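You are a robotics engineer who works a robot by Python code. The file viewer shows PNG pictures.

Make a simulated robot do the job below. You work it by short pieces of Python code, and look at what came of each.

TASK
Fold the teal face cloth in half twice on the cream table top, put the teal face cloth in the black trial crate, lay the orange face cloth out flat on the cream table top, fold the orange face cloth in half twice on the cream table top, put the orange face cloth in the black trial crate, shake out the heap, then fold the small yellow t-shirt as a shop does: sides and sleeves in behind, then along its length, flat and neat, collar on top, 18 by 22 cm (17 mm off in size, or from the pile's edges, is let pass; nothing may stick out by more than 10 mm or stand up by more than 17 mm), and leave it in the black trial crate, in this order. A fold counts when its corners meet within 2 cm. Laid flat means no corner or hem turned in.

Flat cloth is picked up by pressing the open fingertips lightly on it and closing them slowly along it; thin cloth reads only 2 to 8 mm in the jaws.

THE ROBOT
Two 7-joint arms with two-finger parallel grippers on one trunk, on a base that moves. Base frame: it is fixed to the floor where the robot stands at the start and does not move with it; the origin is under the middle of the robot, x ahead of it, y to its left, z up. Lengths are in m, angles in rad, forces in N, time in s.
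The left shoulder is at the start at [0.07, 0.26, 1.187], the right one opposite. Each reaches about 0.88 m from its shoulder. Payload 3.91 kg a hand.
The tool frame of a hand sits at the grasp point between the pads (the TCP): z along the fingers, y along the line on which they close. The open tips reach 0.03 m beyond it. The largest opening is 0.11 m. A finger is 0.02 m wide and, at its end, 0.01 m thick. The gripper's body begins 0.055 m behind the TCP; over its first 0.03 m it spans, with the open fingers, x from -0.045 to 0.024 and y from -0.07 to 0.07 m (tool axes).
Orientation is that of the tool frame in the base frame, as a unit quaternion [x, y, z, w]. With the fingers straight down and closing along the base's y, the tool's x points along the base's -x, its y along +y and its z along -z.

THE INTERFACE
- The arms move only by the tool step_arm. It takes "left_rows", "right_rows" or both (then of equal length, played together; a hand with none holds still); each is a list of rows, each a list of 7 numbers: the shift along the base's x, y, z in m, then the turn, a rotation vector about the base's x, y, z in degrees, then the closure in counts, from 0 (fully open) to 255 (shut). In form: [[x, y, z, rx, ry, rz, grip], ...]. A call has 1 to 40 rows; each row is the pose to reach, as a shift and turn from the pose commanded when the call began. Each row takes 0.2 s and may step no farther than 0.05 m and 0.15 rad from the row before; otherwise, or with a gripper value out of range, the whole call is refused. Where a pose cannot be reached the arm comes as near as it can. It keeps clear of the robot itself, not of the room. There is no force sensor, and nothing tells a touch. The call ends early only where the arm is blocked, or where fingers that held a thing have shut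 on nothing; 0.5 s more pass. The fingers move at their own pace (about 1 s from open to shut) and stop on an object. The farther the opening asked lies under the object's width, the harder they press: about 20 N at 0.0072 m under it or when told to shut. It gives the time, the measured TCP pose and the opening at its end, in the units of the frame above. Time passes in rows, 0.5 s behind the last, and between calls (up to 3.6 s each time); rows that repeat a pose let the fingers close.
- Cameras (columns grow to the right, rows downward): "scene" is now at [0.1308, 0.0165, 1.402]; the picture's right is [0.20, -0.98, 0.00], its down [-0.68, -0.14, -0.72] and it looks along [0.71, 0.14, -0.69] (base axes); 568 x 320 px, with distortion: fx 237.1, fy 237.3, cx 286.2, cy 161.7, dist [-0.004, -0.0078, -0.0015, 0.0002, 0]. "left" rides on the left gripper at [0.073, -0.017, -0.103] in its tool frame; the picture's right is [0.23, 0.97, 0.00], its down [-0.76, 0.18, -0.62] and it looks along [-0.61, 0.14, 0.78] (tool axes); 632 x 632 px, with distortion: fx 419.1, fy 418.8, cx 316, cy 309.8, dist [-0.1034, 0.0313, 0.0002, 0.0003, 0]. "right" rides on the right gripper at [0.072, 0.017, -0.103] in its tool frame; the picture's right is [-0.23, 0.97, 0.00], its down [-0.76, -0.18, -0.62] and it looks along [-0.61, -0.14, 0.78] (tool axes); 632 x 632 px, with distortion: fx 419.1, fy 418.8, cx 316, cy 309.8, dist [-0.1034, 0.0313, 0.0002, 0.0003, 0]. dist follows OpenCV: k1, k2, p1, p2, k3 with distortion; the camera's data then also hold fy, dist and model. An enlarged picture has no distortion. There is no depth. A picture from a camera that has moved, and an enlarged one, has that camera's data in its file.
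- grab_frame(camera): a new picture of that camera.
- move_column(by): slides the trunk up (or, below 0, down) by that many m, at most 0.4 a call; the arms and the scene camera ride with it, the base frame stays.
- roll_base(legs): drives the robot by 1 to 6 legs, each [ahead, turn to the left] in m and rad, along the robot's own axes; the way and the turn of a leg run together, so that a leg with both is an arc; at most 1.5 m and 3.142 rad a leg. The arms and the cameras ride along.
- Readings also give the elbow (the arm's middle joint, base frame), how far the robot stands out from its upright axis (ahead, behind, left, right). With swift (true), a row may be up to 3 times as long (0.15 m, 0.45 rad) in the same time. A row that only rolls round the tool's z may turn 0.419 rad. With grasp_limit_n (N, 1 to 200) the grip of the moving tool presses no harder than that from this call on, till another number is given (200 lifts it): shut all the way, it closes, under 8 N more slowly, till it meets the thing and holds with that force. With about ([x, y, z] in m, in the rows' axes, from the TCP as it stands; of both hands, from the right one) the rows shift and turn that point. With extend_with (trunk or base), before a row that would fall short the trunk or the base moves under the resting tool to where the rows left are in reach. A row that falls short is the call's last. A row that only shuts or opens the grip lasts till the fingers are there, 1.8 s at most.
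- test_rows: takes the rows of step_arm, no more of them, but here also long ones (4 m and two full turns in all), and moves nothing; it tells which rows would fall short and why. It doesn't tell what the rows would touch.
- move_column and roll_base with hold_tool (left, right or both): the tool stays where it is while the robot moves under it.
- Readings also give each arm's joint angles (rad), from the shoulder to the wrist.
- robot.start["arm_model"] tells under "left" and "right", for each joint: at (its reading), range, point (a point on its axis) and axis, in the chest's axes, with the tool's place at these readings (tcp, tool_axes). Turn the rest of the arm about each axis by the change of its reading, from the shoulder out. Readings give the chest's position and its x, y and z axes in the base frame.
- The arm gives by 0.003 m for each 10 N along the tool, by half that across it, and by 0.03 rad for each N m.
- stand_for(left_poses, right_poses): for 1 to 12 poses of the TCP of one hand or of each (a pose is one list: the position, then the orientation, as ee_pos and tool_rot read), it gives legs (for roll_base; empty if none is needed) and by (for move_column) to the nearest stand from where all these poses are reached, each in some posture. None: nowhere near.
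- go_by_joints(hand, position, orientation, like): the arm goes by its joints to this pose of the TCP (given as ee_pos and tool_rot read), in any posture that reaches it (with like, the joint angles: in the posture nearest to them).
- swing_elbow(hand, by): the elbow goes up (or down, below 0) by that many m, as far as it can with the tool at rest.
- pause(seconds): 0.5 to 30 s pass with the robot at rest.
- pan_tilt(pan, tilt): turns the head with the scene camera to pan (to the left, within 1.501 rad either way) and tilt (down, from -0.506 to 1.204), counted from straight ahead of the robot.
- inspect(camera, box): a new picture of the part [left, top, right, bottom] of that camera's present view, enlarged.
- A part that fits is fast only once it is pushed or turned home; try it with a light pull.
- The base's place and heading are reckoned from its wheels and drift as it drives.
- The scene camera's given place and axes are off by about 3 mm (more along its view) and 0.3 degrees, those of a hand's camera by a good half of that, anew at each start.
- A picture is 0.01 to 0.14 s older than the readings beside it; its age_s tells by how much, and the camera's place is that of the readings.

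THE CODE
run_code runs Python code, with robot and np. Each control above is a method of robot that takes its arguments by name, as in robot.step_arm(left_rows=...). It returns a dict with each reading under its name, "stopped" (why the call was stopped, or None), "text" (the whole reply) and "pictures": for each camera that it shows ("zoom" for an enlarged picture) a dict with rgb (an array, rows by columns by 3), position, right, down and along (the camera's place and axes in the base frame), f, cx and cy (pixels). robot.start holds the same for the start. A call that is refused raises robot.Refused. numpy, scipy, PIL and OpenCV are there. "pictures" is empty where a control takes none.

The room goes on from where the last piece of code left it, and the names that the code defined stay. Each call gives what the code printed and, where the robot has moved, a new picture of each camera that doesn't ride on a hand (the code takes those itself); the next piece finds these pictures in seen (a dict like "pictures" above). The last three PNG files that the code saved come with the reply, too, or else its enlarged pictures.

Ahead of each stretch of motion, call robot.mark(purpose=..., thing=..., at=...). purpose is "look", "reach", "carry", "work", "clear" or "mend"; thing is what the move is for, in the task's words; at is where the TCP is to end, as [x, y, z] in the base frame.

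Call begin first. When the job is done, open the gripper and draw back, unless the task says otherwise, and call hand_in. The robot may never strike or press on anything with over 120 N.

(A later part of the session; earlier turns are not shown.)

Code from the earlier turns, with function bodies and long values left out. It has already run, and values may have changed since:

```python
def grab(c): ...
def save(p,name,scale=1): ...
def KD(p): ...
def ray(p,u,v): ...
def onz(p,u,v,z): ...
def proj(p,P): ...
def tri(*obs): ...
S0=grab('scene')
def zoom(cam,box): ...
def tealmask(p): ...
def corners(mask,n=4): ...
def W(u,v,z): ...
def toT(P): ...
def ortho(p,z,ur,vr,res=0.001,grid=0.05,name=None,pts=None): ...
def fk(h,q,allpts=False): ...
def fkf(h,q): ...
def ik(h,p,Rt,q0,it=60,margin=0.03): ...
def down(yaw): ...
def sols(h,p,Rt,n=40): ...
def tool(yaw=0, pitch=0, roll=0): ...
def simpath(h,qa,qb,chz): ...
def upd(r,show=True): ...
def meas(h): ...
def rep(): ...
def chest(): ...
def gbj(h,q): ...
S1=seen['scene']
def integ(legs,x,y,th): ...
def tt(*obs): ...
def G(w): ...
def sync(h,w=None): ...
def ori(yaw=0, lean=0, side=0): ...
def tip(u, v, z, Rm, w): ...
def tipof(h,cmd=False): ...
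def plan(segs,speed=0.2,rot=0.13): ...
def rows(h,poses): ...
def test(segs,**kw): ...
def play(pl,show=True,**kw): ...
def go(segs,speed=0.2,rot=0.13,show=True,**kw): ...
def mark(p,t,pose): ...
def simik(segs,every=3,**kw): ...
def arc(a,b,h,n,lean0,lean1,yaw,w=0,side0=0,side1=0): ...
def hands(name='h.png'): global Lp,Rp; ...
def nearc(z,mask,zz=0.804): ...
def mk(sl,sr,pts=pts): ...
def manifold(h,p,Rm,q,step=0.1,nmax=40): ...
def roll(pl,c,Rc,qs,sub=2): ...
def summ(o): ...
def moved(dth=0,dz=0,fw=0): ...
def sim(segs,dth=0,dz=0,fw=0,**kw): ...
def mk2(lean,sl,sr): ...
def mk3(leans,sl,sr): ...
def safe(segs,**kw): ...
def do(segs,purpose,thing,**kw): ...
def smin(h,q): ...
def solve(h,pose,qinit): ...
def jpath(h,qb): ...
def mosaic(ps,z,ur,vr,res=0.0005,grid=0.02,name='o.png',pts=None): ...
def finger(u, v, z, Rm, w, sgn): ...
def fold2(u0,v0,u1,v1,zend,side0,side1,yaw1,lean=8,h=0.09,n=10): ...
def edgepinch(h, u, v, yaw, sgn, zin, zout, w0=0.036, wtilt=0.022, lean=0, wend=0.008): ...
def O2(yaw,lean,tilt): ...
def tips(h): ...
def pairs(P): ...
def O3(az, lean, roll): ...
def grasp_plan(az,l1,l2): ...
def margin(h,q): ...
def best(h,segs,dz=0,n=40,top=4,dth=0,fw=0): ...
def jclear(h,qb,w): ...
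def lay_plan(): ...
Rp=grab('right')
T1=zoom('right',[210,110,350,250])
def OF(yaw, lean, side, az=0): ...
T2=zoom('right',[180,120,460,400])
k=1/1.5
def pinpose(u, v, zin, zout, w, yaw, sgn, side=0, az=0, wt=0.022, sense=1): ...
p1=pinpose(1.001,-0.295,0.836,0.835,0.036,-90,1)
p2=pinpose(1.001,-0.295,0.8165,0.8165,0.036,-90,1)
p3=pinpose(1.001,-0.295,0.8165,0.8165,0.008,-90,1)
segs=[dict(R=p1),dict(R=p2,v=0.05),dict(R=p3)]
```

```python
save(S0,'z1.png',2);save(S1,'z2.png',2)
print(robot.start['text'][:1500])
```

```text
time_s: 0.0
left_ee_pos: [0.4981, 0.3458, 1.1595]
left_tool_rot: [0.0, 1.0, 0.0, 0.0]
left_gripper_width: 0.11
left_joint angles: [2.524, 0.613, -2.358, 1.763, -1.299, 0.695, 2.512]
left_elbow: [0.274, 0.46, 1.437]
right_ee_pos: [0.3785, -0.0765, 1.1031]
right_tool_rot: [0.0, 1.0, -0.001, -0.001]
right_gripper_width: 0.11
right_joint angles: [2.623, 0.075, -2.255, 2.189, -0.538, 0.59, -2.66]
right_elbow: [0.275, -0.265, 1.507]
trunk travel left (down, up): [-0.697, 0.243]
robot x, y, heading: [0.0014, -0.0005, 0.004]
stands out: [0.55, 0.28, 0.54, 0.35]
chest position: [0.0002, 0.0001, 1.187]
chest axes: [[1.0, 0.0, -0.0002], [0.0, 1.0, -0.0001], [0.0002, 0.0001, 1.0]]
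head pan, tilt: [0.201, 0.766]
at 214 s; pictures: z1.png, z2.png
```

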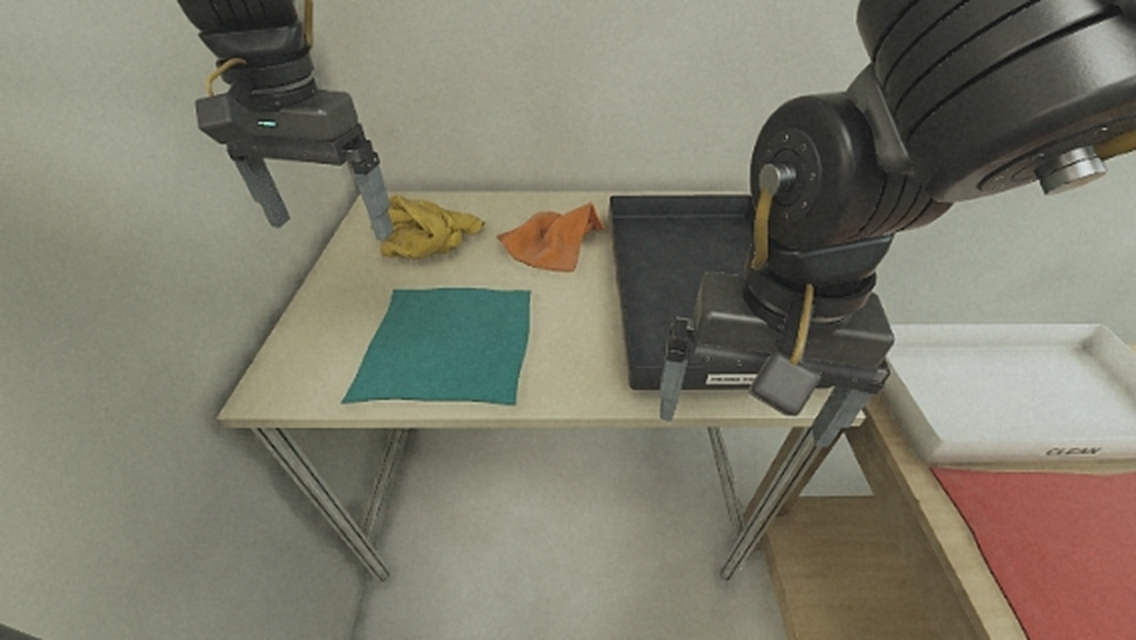

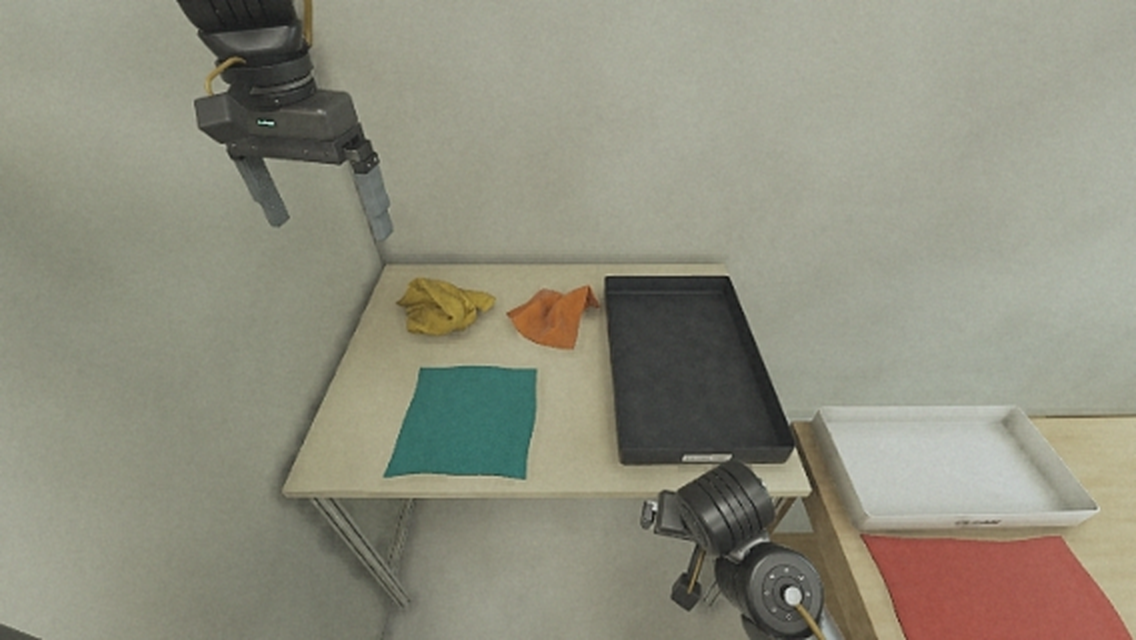

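```python
robot.mark(purpose='mend',thing='teal face cloth',at=p2[0].tolist())
r=robot.roll_base(legs=[[0.065,0]],hold_tool='right');upd(r);print(r['stopped'])
sync('left');sync('right')
ok=do([dict(R=pinpose(1.001,-0.295,0.836,0.835,0.036,-90,1))],'mend','teal face cloth')
hands()
T3=zoom('right',[180,120,460,400]); save(T3,'z1.png',1.5)
mosaic([Rp],0.825,(0.93,1.03),(-0.36,-0.24),res=0.00015,grid=0.01)
```

```text
l tcpT [0.7925, 0.3193, 0.9091] w 0.0496 elbT [0.457 0.367 1.04 ] q [-0.086, 0.003, -0.099, 1.941, -0.204, -1.682, 0.312]
r tcpT [0.9374, -0.2869, 0.8711] w 0.0344 elbT [ 0.603 -0.186  1.072] q [0.326, 0.061, 0.353, 1.295, -0.122, -1.422, 1.328]
t 215.4 base [0.3584, 0.184, 0.196] chest [0.3587, 0.1857, 1.4199] out [0.6, 0.28, 0.32, 0.44]
None
   r q2min 0.11 elb v -0.217..-0.203 q5 -0.09..-0.07 q6 -1.44..-1.43 q7 1.35..1.36 emax 0.0001 end [ 0.574  0.15   0.224  0.862 -0.069 -1.425  1.362]
2 rows: every row is in reach
l tcpT [0.7912, 0.3194, 0.9096] w 0.0496 elbT [0.457 0.367 1.04 ] q [-0.087, 0.003, -0.099, 1.941, -0.204, -1.682, 0.312]
r tcpT [0.9807, -0.2955, 0.8666] w 0.0344 elbT [ 0.683 -0.216  1.124] q [0.576, 0.15, 0.225, 0.859, -0.059, -1.429, 1.356]
t 216.3 base [0.3581, 0.1839, 0.196] chest [0.3568, 0.1855, 1.4199] out [0.65, 0.28, 0.32, 0.45]
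r tip [0.9814, -0.2954, 0.8366] err [-1.6 -0.4  1.1]
at 216 s; pictures: scene, h.png, z1.png, o.png
```

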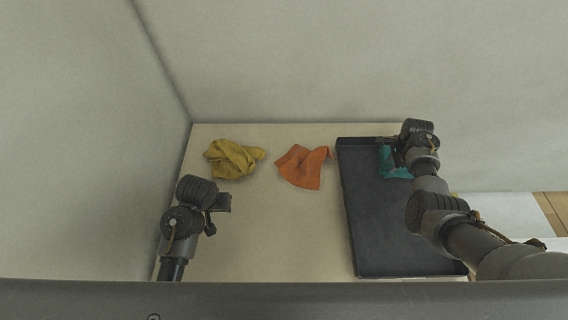

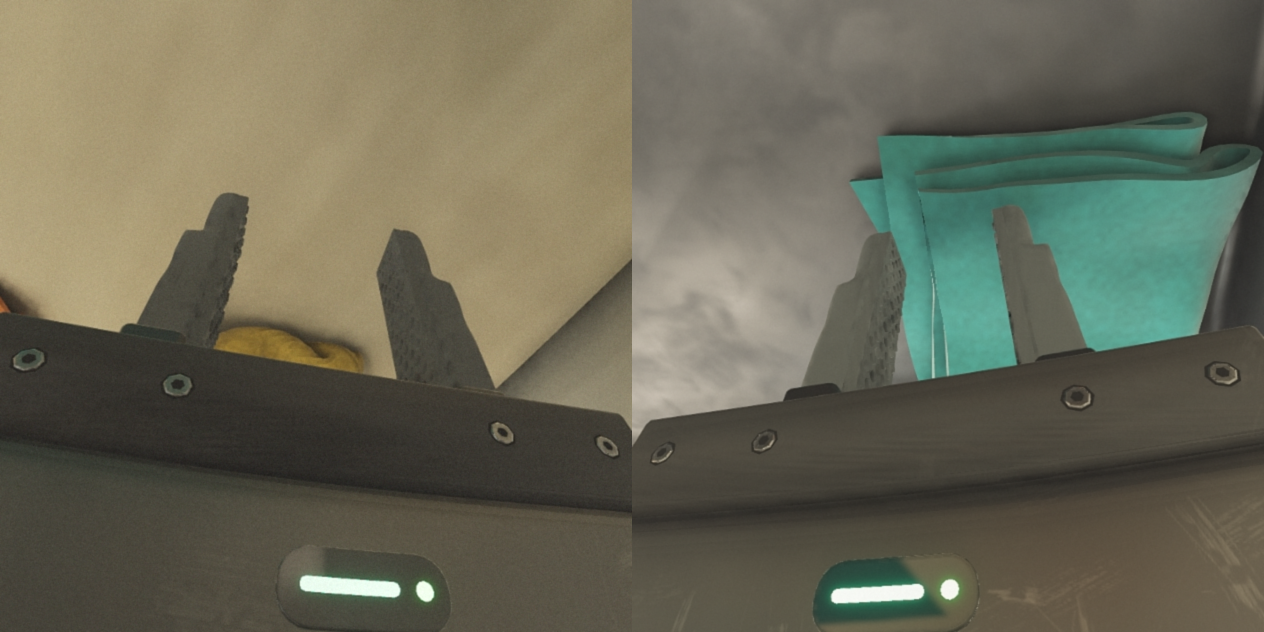

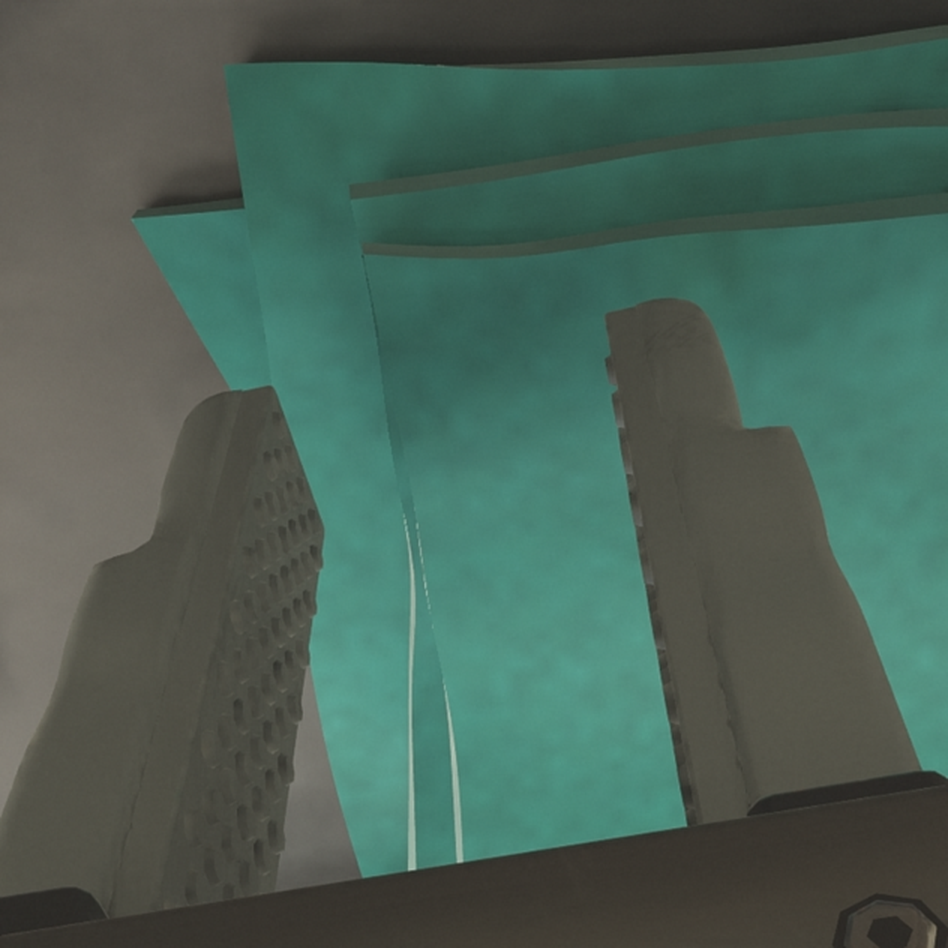

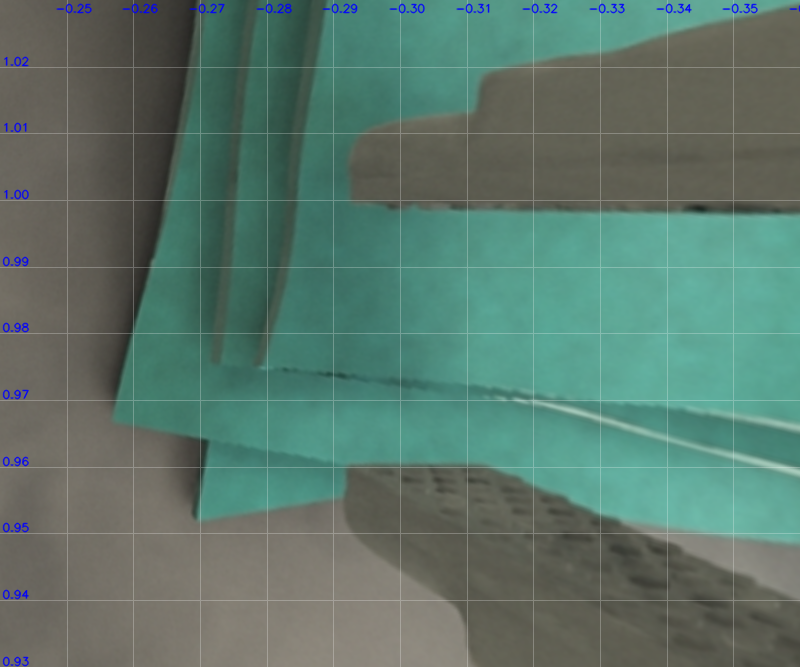

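```python
ok=do([dict(R=pinpose(1.0,-0.296,0.816,0.8165,0.036,-90,1),v=0.05)],'mend','teal face cloth')
tips('right')
hands()
T4=zoom('right',[200,130,420,350]); save(T4,'z1.png',1.5)
zz=zoom('scene',[372,150,412,185]); save(zz,'z2.png',2)
```

```text
r q2min 0.16 elb v -0.222..-0.219 q5 -0.05..-0.05 q6 -1.38..-1.34 q7 1.35..1.35 emax 0.0001 end [ 0.643  0.166  0.194  0.669 -0.048 -1.343  1.354]
2 rows: every row is in reach
l tcpT [0.7912, 0.3197, 0.9095] w 0.0496 elbT [0.457 0.367 1.04 ] q [-0.087, 0.003, -0.099, 1.941, -0.204, -1.682, 0.312]
r tcpT [0.982, -0.2959, 0.8485] w 0.0347 elbT [ 0.7   -0.222  1.139] q [0.635, 0.164, 0.201, 0.689, -0.047, -1.354, 1.349]
t 217.2 base [0.3582, 0.1839, 0.196] chest [0.3566, 0.1858, 1.42] out [0.66, 0.28, 0.32, 0.45]
r tip [0.9816, -0.2958, 0.8185] err [-0.4  0.2  2.3]
+y finger [0.999, -0.2958, 0.8183] -y finger [0.9643, -0.2958, 0.8187]
at 217 s; pictures: scene, h.png, z1.png, z2.png
```

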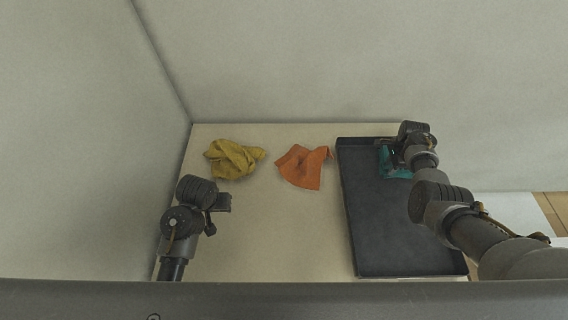

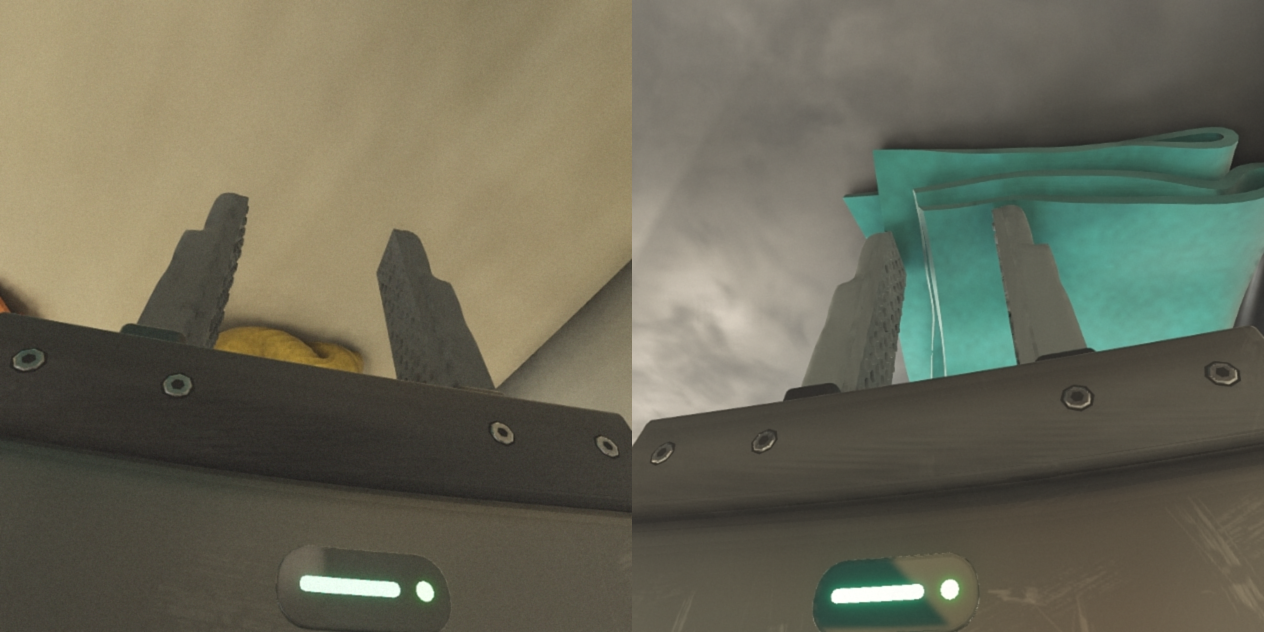

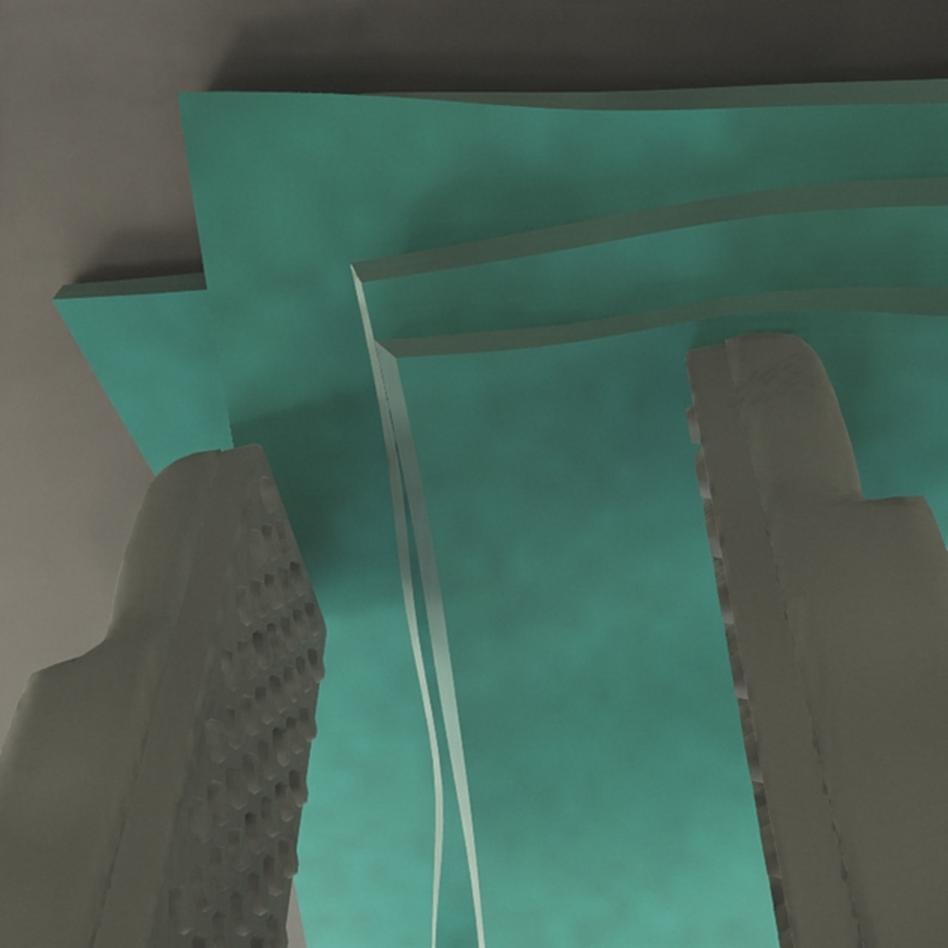

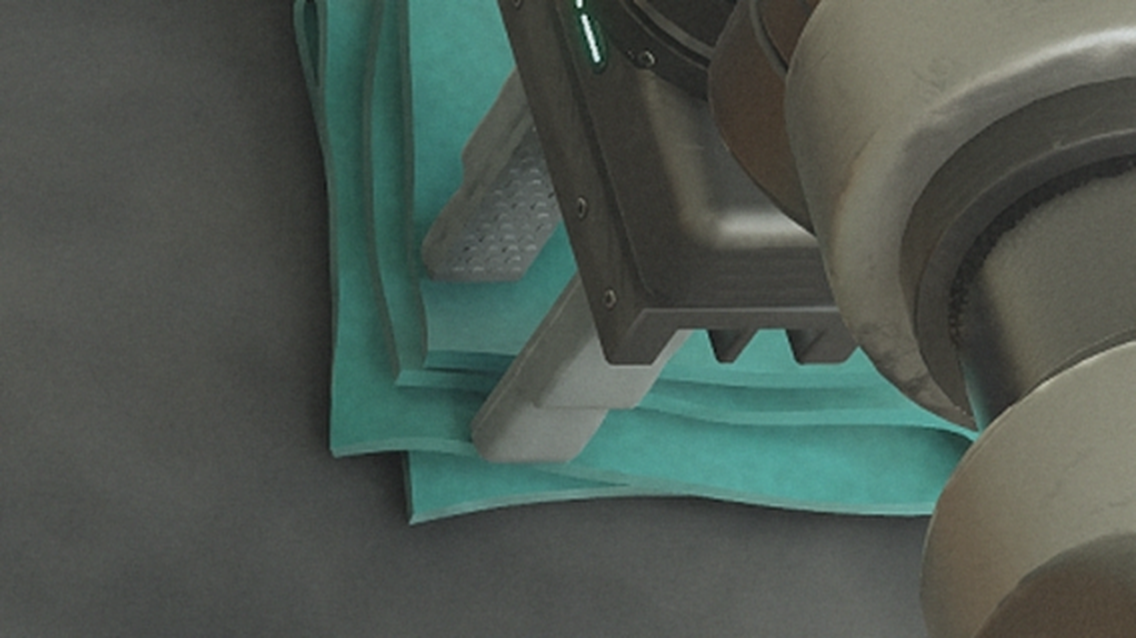

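```python
for nm,a_,b_ in (('L1 top',(397,357),(427,350)),('L1 bot',(376,341),(426,364)),('L2 top',(363,281),(402,373)),('L2 bot',(352,265),(396,385)),('L4 top',(53,299),(413,517)),('L3 top',(179,93),(331,450)),('pin tip',(686,352),(430,279))):
    print(nm,(1000*tt((T4,a_[0]*k,a_[1]*k),(zz,b_[0]/2,b_[1]/2))[0]).tolist())
```

```text
L1 top [977.6, -280.2, 822.3000000000001]
L1 bot [975.7, -280.1, 819.4]
L2 top [975.5, -276.2, 816.1]
L2 bot [974.4000000000001, -275.8, 812.8]
L4 top [946.4, -275.8, 804.9]
L3 top [963.0999999999999, -261.90000000000003, 804.6]
pin tip [999.8000000000001, -288.4, 815.1]
at 217 s; pictures: none, as the robot has not moved
```

```python
ps=[pinpose(1.0,-0.296,0.8172,zo,w,-90,1) for w,zo in ((0.034,0.8197),(0.028,0.8197),(0.022,0.8195),(0.016,0.8185),(0.009,0.818))]
last=list(ps[-1]);last[2]=0
ok=do([dict(R=p) for p in ps]+[dict(R=last,n=2)],'mend','teal face cloth')
hands()
zz=zoom('scene',[372,150,412,185]); save(zz,'z2.png',2)
```

```text
r q2min 0.18 elb v -0.230..-0.225 q5 -0.03..-0.00 q6 -1.33..-1.18 q7 1.33..1.35 emax 0.0009 end [ 0.765  0.182  0.161  0.434 -0.027 -1.253  1.346]
7 rows: every row is in reach
l tcpT [0.7914, 0.3196, 0.9095] w 0.0496 elbT [0.457 0.367 1.04 ] q [-0.087, 0.003, -0.099, 1.941, -0.204, -1.682, 0.312]
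r tcpT [0.996, -0.2959, 0.8493] w 0.0043 elbT [ 0.728 -0.226  1.168] q [0.747, 0.178, 0.164, 0.48, -0.028, -1.279, 1.347]
t 219.8 base [0.3582, 0.1839, 0.196] chest [0.3569, 0.1857, 1.4199] out [0.67, 0.28, 0.32, 0.45]
r tip [0.9949, -0.2959, 0.8193] err [-0.6  0.1  2. ]
at 220 s; pictures: scene, h.png, z2.png
```

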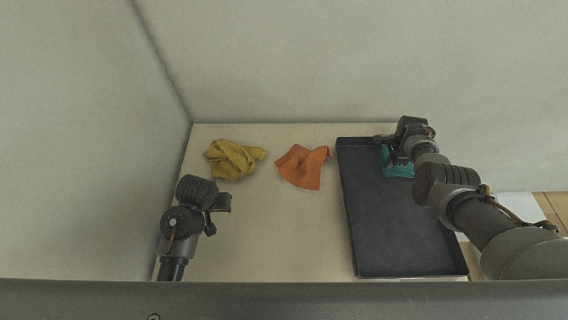

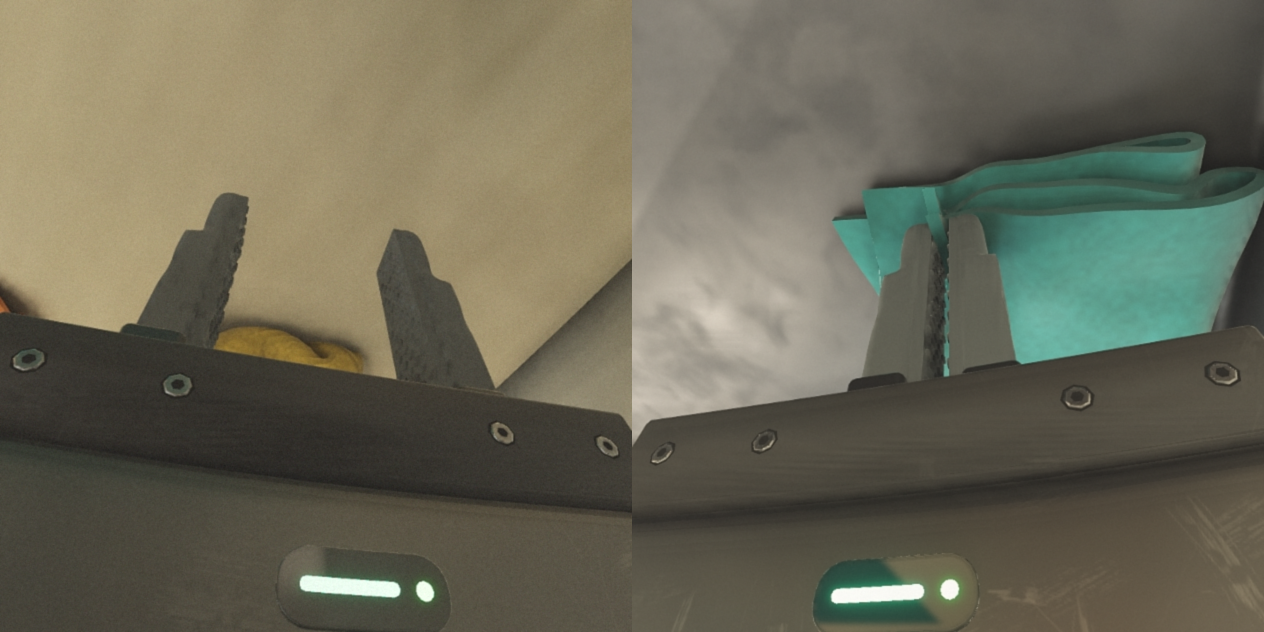

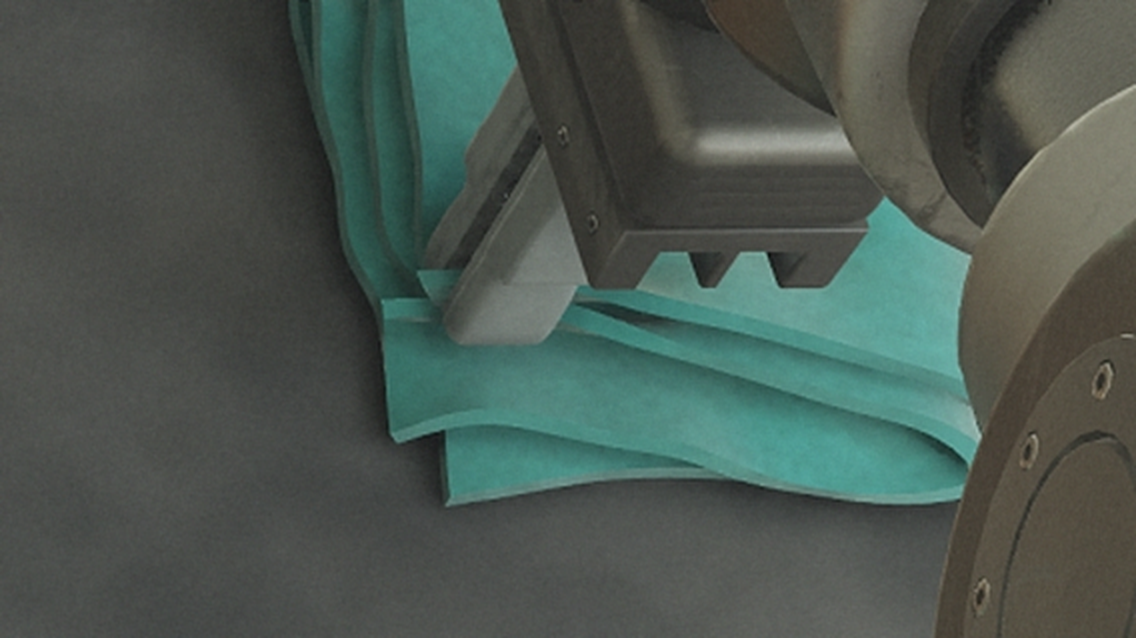

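```python
ok=do([dict(R=tip(0.995,-0.30,0.865,OF(-90,12,0),0),v=0.12)],'mend','teal face cloth')
hands()
zz=zoom('scene',[365,140,425,190]); save(zz,'z2.png',2)
```

```text
r q2min 0.11 elb v -0.216..-0.204 q5 -0.10..-0.07 q6 -1.40..-1.38 q7 1.33..1.34 emax 0.0003 end [ 0.482  0.11   0.321  1.11  -0.105 -1.403  1.327]
2 rows: every row is in reach
l tcpT [0.7915, 0.3194, 0.9095] w 0.0496 elbT [0.457 0.367 1.04 ] q [-0.087, 0.003, -0.099, 1.941, -0.204, -1.682, 0.312]
r tcpT [0.9873, -0.3, 0.896] w 0.004 elbT [ 0.653 -0.204  1.101] q [0.478, 0.108, 0.319, 1.124, -0.091, -1.415, 1.314]
t 221.2 base [0.3581, 0.1839, 0.196] chest [0.3573, 0.1855, 1.4199] out [0.65, 0.28, 0.32, 0.45]
r tip [0.9934, -0.3001, 0.8666] err [-1.6 -0.1  1.6]
at 221 s; pictures: scene, h.png, z2.png
```

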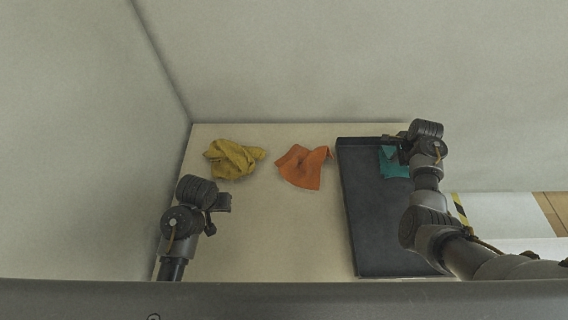

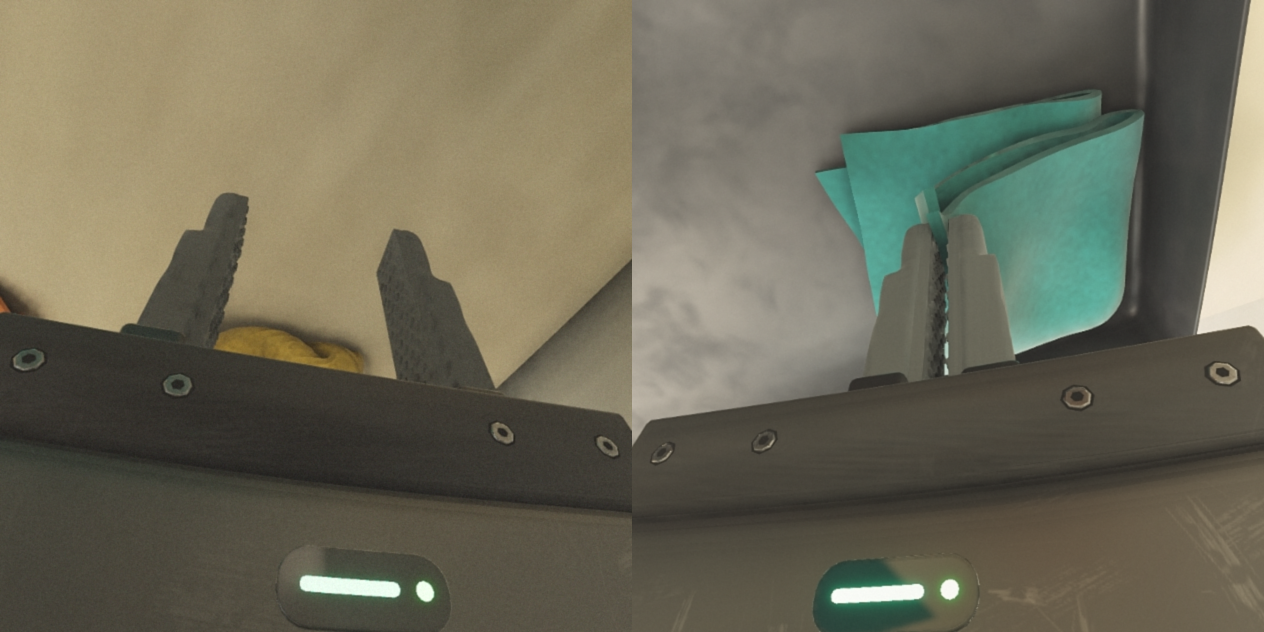

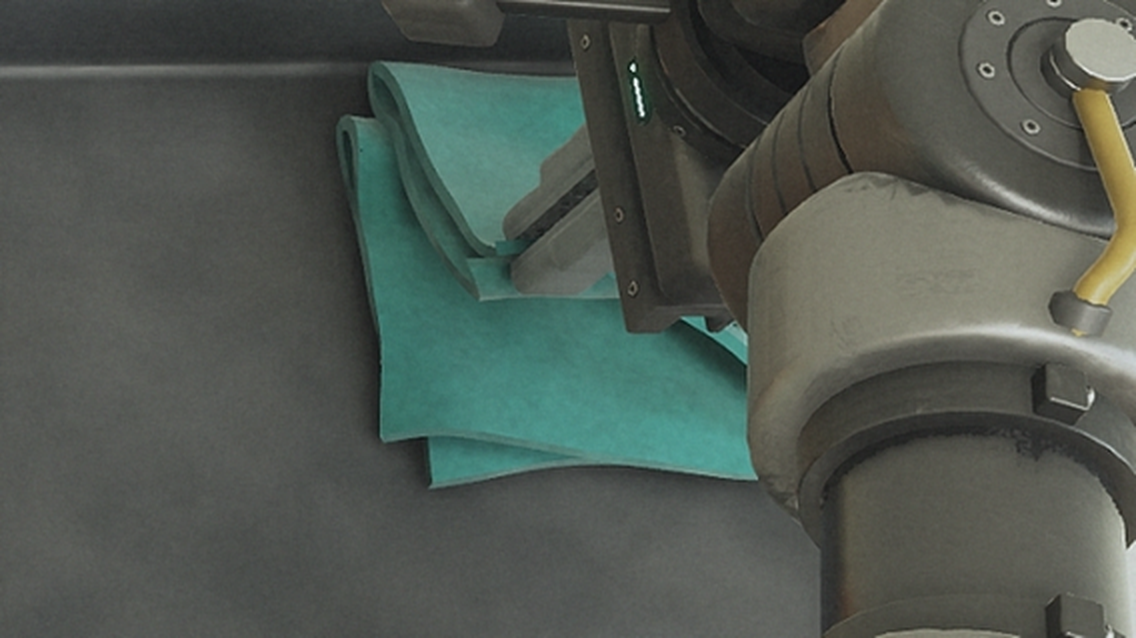

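```python
segs=[dict(R=tip(1.02,-0.33,0.97,OF(-100,35,0),0)),dict(R=tip(1.03,-0.32,1.15,OF(-120,62,0),0)),dict(R=tip(1.0,-0.03,1.16,OF(-120,62,0,15),0))]
safe(segs);simik(segs)
```

```text
r q2min -0.37 elb v -0.193..-0.044 q5 -1.44..-0.11 q6 -1.48..-1.20 q7 1.13..2.79 emax 0.0051 end [ 0.265 -0.128 -0.008  2.108 -0.533 -1.286  2.393]
17 rows: every row is in reach
r 1 q [ 0.456  0.074  0.407  1.24  -0.112 -1.406  1.303] elb [ 0.261 -0.301 -0.325] elbT v -0.193 e 0.0001
r 4 q [ 0.473 -0.063  0.692  1.507 -0.207 -1.36   1.248] elb [ 0.264 -0.256 -0.326] elbT v -0.149 e 0.0001
r 7 q [ 0.712 -0.304  1.122  1.779 -0.365 -1.444  1.167] elb [ 0.321 -0.174 -0.271] elbT v -0.067 e 0.0002
r 10 q [ 1.004 -0.371  1.619  1.891 -1.436 -1.478  1.891] elb [ 0.376 -0.152 -0.196] elbT v -0.045 e 0.0006
r 11 q [ 0.772 -0.371  1.264  1.943 -1.436 -1.367  2.204] elb [ 0.33  -0.15  -0.254] elbT v -0.044 e 0.0051
r 13 q [ 0.469 -0.171  0.652  2.032 -1.43  -1.23   2.794] elb [ 0.262 -0.214 -0.324] elbT v -0.107 e 0.0002
r 16 q [ 0.304 -0.244  0.266  2.104 -0.856 -1.29   2.449] elb [ 0.209 -0.177 -0.343] elbT v -0.069 e 0.0002
r 17 q [ 0.265 -0.128 -0.008  2.108 -0.533 -1.286  2.393] elb [ 0.198 -0.212 -0.354] elbT v -0.104 e 0.0002
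at 221 s; pictures: scene
```

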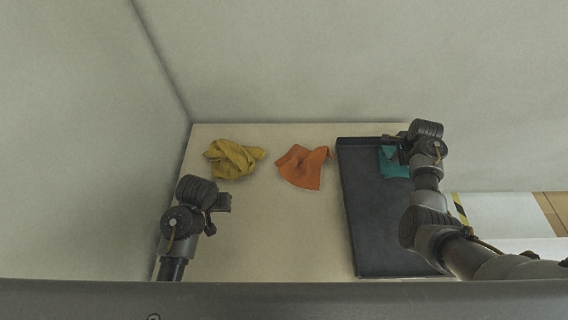

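```python
segs=[dict(R=tip(1.04,-0.32,0.97,OF(-90,48,0,-12),0)),dict(R=tip(1.08,-0.30,1.16,OF(-110,82,0,-12),0)),dict(R=tip(1.08,-0.02,1.17,OF(-135,82,0,12),0))]
safe(segs);simik(segs)
```

```text
r q2min -0.37 elb v -0.195..-0.020 q5 -0.39..-0.09 q6 -1.37..-0.69 q7 1.32..2.08 emax 0.0000 end [ 0.278 -0.371  0.161  1.815 -0.262 -0.704  2.085]
19 rows: every row is in reach
r 1 q [ 0.442  0.084  0.353  1.225 -0.091 -1.367  1.32 ] elb [ 0.257 -0.303 -0.328] elbT v -0.195 e 0.0000
r 4 q [ 0.36   0.009  0.432  1.455 -0.093 -1.181  1.34 ] elb [ 0.23  -0.277 -0.344] elbT v -0.169 e 0.0000
r 7 q [ 0.339 -0.086  0.537  1.606 -0.169 -0.974  1.401] elb [ 0.221 -0.244 -0.348] elbT v -0.136 e 0.0000
r 10 q [ 0.389 -0.192  0.653  1.738 -0.326 -0.822  1.553] elb [ 0.235 -0.207 -0.338] elbT v -0.099 e 0.0000
r 13 q [ 0.423 -0.304  0.655  1.813 -0.372 -0.721  1.671] elb [ 0.243 -0.165 -0.324] elbT v -0.058 e 0.0000
r 16 q [ 0.337 -0.37   0.433  1.859 -0.34  -0.753  1.872] elb [ 0.215 -0.135 -0.328] elbT v -0.028 e 0.0000
r 19 q [ 0.278 -0.371  0.161  1.815 -0.262 -0.704  2.085] elb [ 0.197 -0.128 -0.332] elbT v -0.020 e 0.0000
at 221 s; pictures: scene
```

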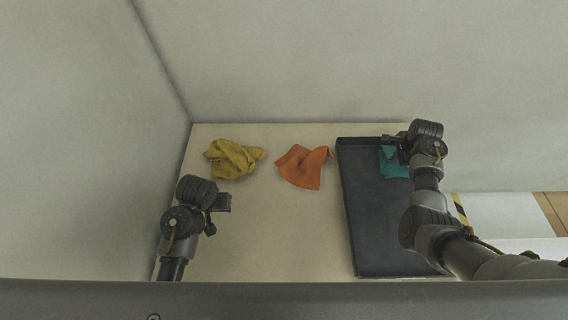

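```python
segs=[dict(R=tip(1.04,-0.32,0.97,OF(-90,48,0,-12),0)),dict(R=tip(1.08,-0.31,1.16,OF(-120,80,0,-12),0))]
ok=do(segs,'mend','teal face cloth')
if ok:
    r=robot.roll_base(legs=[[-0.2,0]]);upd(r);print(r['stopped']);sync('left');sync('right')
hands()
zz=zoom('scene',[340,60,500,220]); save(zz,'z2.png',2)
```

```text
r q2min -0.28 elb v -0.195..-0.069 q5 -0.41..-0.09 q6 -1.37..-0.76 q7 1.32..1.74 emax 0.0001 end [ 0.499 -0.282  0.787  1.777 -0.407 -0.756  1.745]
12 rows: every row is in reach
l tcpT [0.7915, 0.3193, 0.9095] w 0.0496 elbT [0.457 0.367 1.04 ] q [-0.086, 0.003, -0.098, 1.941, -0.204, -1.684, 0.312]
r tcpT [1.0505, -0.3032, 1.166] w 0.0028 elbT [ 0.635 -0.093  1.091] q [0.436, -0.209, 0.66, 1.785, -0.344, -0.742, 1.838]
t 224.8 base [0.3581, 0.1839, 0.196] chest [0.3573, 0.1854, 1.4196] out [0.7, 0.28, 0.32, 0.45]
r tip [1.0794, -0.3093, 1.1608] err [-0.6  0.7  0.8]
l tcpT [0.595, 0.3212, 0.9082] w 0.0496 elbT [0.258 0.37  1.04 ] q [-0.086, 0.003, -0.099, 1.941, -0.204, -1.684, 0.312]
r tcpT [0.8544, -0.3018, 1.1633] w 0.0028 elbT [ 0.424 -0.114  1.082] q [0.393, -0.141, 0.56, 1.785, -0.288, -0.728, 1.915]
t 227.5 base [0.1597, 0.1497, 0.192] chest [0.1657, 0.1481, 1.4195] out [0.7, 0.28, 0.32, 0.45]
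None
at 229 s; pictures: scene, h.png, z2.png
```

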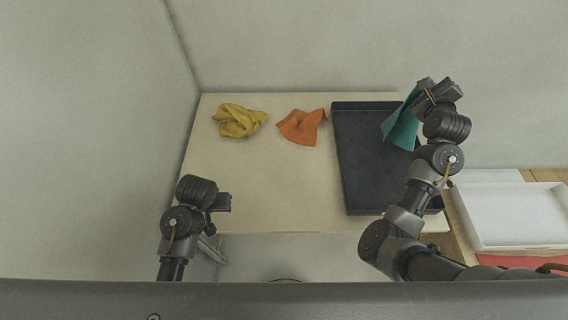

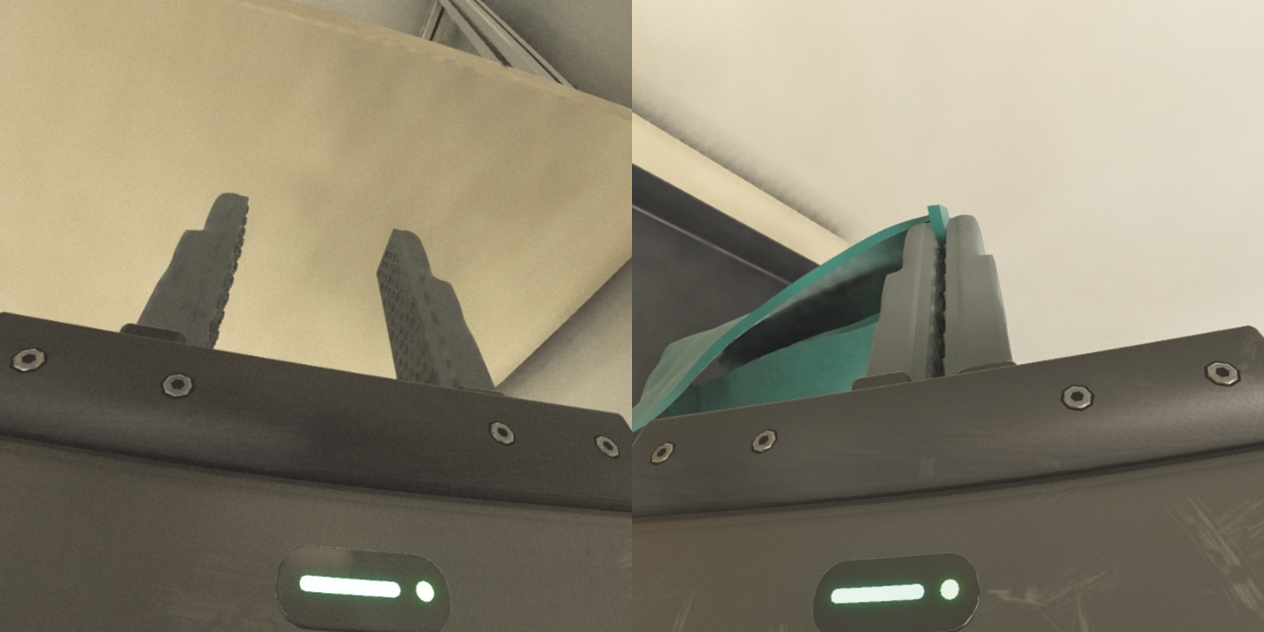

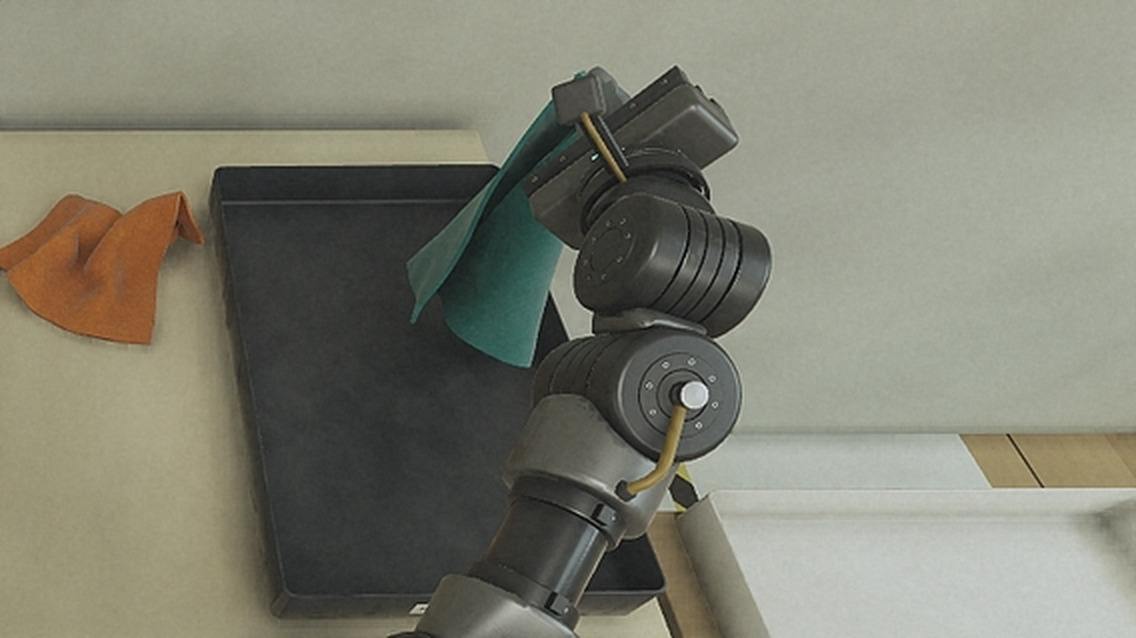

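```python
segs=[dict(R=tip(0.80,-0.15,1.20,OF(-120,78,0,5),0),L=tip(0.66,0.34,0.90,OF(-45,8,0),0.036)),dict(R=tip(0.68,0.02,1.17,OF(-120,72,0,35),0),L=tip(0.70,0.36,0.91,OF(-90,8,0),0.036))]
safe(segs);simik(segs)
```

```text
l q2min -0.13 elb v 0.331..0.362 q5 -0.72..-0.24 q6 -1.80..-1.70 q7 -1.12..0.19 emax 0.0000 end [ 0.243 -0.127  0.283  1.681 -0.725 -1.798 -1.122]
   r q2min -0.23 elb v -0.322..-0.079 q5 -1.17..-0.34 q6 -0.98..-0.77 q7 1.95..2.97 emax 0.0003 end [ 0.216  0.512 -0.522  2.408 -0.465 -0.925  2.972]
14 rows: every row is in reach
l 1 q [-0.061 -0.018 -0.061  1.925 -0.241 -1.699  0.195] elb [ 0.078  0.251 -0.379] elbT v 0.362 e 0.0000
l 4 q [ 0.018 -0.066  0.037  1.871 -0.351 -1.741 -0.138] elb [ 0.108  0.236 -0.377] elbT v 0.347 e 0.0000
l 7 q [ 0.104 -0.095  0.117  1.808 -0.459 -1.778 -0.447] elb [ 0.139  0.228 -0.372] elbT v 0.338 e 0.0000
l 10 q [ 0.161 -0.114  0.191  1.758 -0.571 -1.788 -0.743] elb [ 0.16   0.223 -0.367] elbT v 0.333 e 0.0000
l 13 q [ 0.222 -0.125  0.261  1.702 -0.686 -1.796 -1.029] elb [ 0.182  0.221 -0.361] elbT v 0.331 e 0.0000
l 14 q [ 0.243 -0.127  0.283  1.681 -0.724 -1.798 -1.122] elb [ 0.189  0.221 -0.358] elbT v 0.331 e 0.0000
r 1 q [ 0.364 -0.164  0.548  1.855 -0.34  -0.772  1.95 ] elb [ 0.229 -0.214 -0.342] elbT v -0.105 e 0.0000
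r 4 q [ 0.289 -0.213  0.503  2.043 -0.526 -0.891  2.102] elb [ 0.202 -0.195 -0.35 ] elbT v -0.085 e 0.0001
r 7 q [ 0.228 -0.223  0.425  2.202 -0.734 -0.984  2.325] elb [ 0.181 -0.189 -0.356] elbT v -0.079 e 0.0002
r 10 q [ 0.146 -0.063  0.28   2.325 -1.063 -0.949  2.781] elb [ 0.155 -0.245 -0.37 ] elbT v -0.135 e 0.0002
r 13 q [ 0.133  0.354 -0.253  2.397 -0.702 -0.924  2.972] elb [ 0.147 -0.384 -0.35 ] elbT v -0.274 e 0.0003
r 14 q [ 0.216  0.512 -0.522  2.408 -0.465 -0.925  2.972] elb [ 0.169 -0.432 -0.324] elbT v -0.322 e 0.0003
at 233 s; pictures: scene
```

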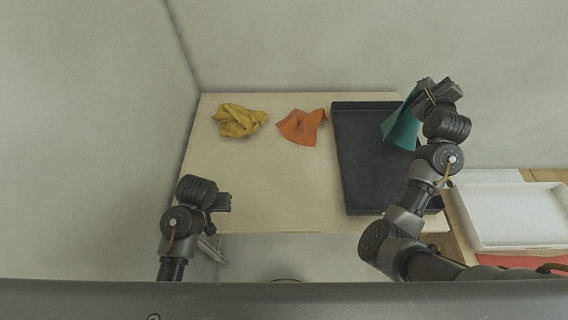

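```python
segsA=[dict(R=tip(0.83,-0.16,1.20,OF(-110,82,0,0),0)),dict(R=tip(0.71,0.0,1.15,OF(-100,72,0,28),0))]
segsB=[dict(R=tip(0.74,0.07,1.0,OF(-95,58,0,35),0)),dict(R=tip(0.84,0.22,0.835,OF(-90,45,0,35),0))]
safe(segsA+segsB);simik(segsA+segsB)
```

```text
r q2min -0.37 elb v -0.134..-0.005 q5 -1.00..-0.03 q6 -0.93..-0.37 q7 1.28..2.38 emax 0.0003 end [ 0.591 -0.371 -0.299  0.471 -0.027 -0.373  1.377]
21 rows: every row is in reach
r 1 q [ 0.349 -0.181  0.518  1.876 -0.319 -0.76   1.899] elb [ 0.224 -0.207 -0.343] elbT v -0.098 e 0.0000
r 4 q [ 0.239 -0.294  0.369  2.098 -0.386 -0.863  1.811] elb [ 0.184 -0.161 -0.348] elbT v -0.051 e 0.0001
r 7 q [ 0.079 -0.151  0.229  2.256 -0.804 -0.911  2.182] elb [ 0.13  -0.21  -0.371] elbT v -0.100 e 0.0001
r 10 q [ 0.024 -0.106  0.088  2.235 -0.967 -0.927  2.23 ] elb [ 0.11  -0.223 -0.376] elbT v -0.112 e 0.0002
r 13 q [ 0.009 -0.211  0.042  1.956 -0.755 -0.935  1.785] elb [ 0.104 -0.182 -0.37 ] elbT v -0.072 e 0.0001
r 16 q [ 0.088 -0.255 -0.112  1.613 -0.359 -0.867  1.422] elb [ 0.133 -0.162 -0.361] elbT v -0.051 e 0.0000
r 19 q [ 0.291 -0.307 -0.229  1.118 -0.101 -0.673  1.291] elb [ 0.202 -0.139 -0.335] elbT v -0.029 e 0.0001
r 21 q [ 0.591 -0.371 -0.299  0.471 -0.027 -0.373  1.377] elb [ 0.289 -0.114 -0.273] elbT v -0.005 e 0.0001
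at 234 s; pictures: scene
```

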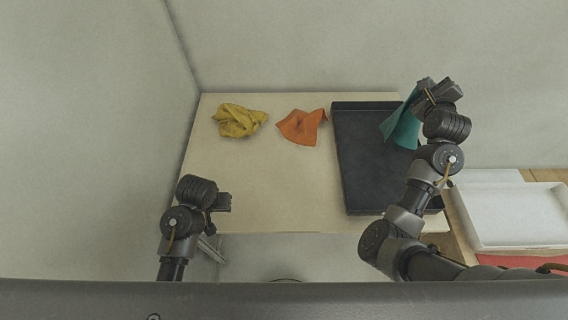

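```python
ok=do(segsA,'mend','teal face cloth')
hands()
zz=zoom('scene',[230,100,430,240]); save(zz,'z2.png',2)
```

```text
r q2min -0.29 elb v -0.134..-0.051 q5 -1.00..-0.32 q6 -0.93..-0.76 q7 1.81..2.38 emax 0.0002 end [ 0.043 -0.05   0.088  2.322 -1.004 -0.926  2.384]
9 rows: every row is in reach
l tcpT [0.5922, 0.3213, 0.9094] w 0.0496 elbT [0.258 0.37  1.04 ] q [-0.087, 0.003, -0.098, 1.943, -0.204, -1.684, 0.312]
r tcpT [0.6807, -0.0129, 1.1612] w 0.0028 elbT [ 0.303 -0.193  1.046] q [0.047, 0.124, -0.101, 2.327, -0.757, -0.934, 2.398]
t 236.3 base [0.1597, 0.1497, 0.192] chest [0.1616, 0.1474, 1.4195] out [0.53, 0.28, 0.32, 0.36]
r tip [0.7059, 0.0005, 1.1519] err [-4.1  0.5  1.9]
at 238 s; pictures: scene, h.png, z2.png
```

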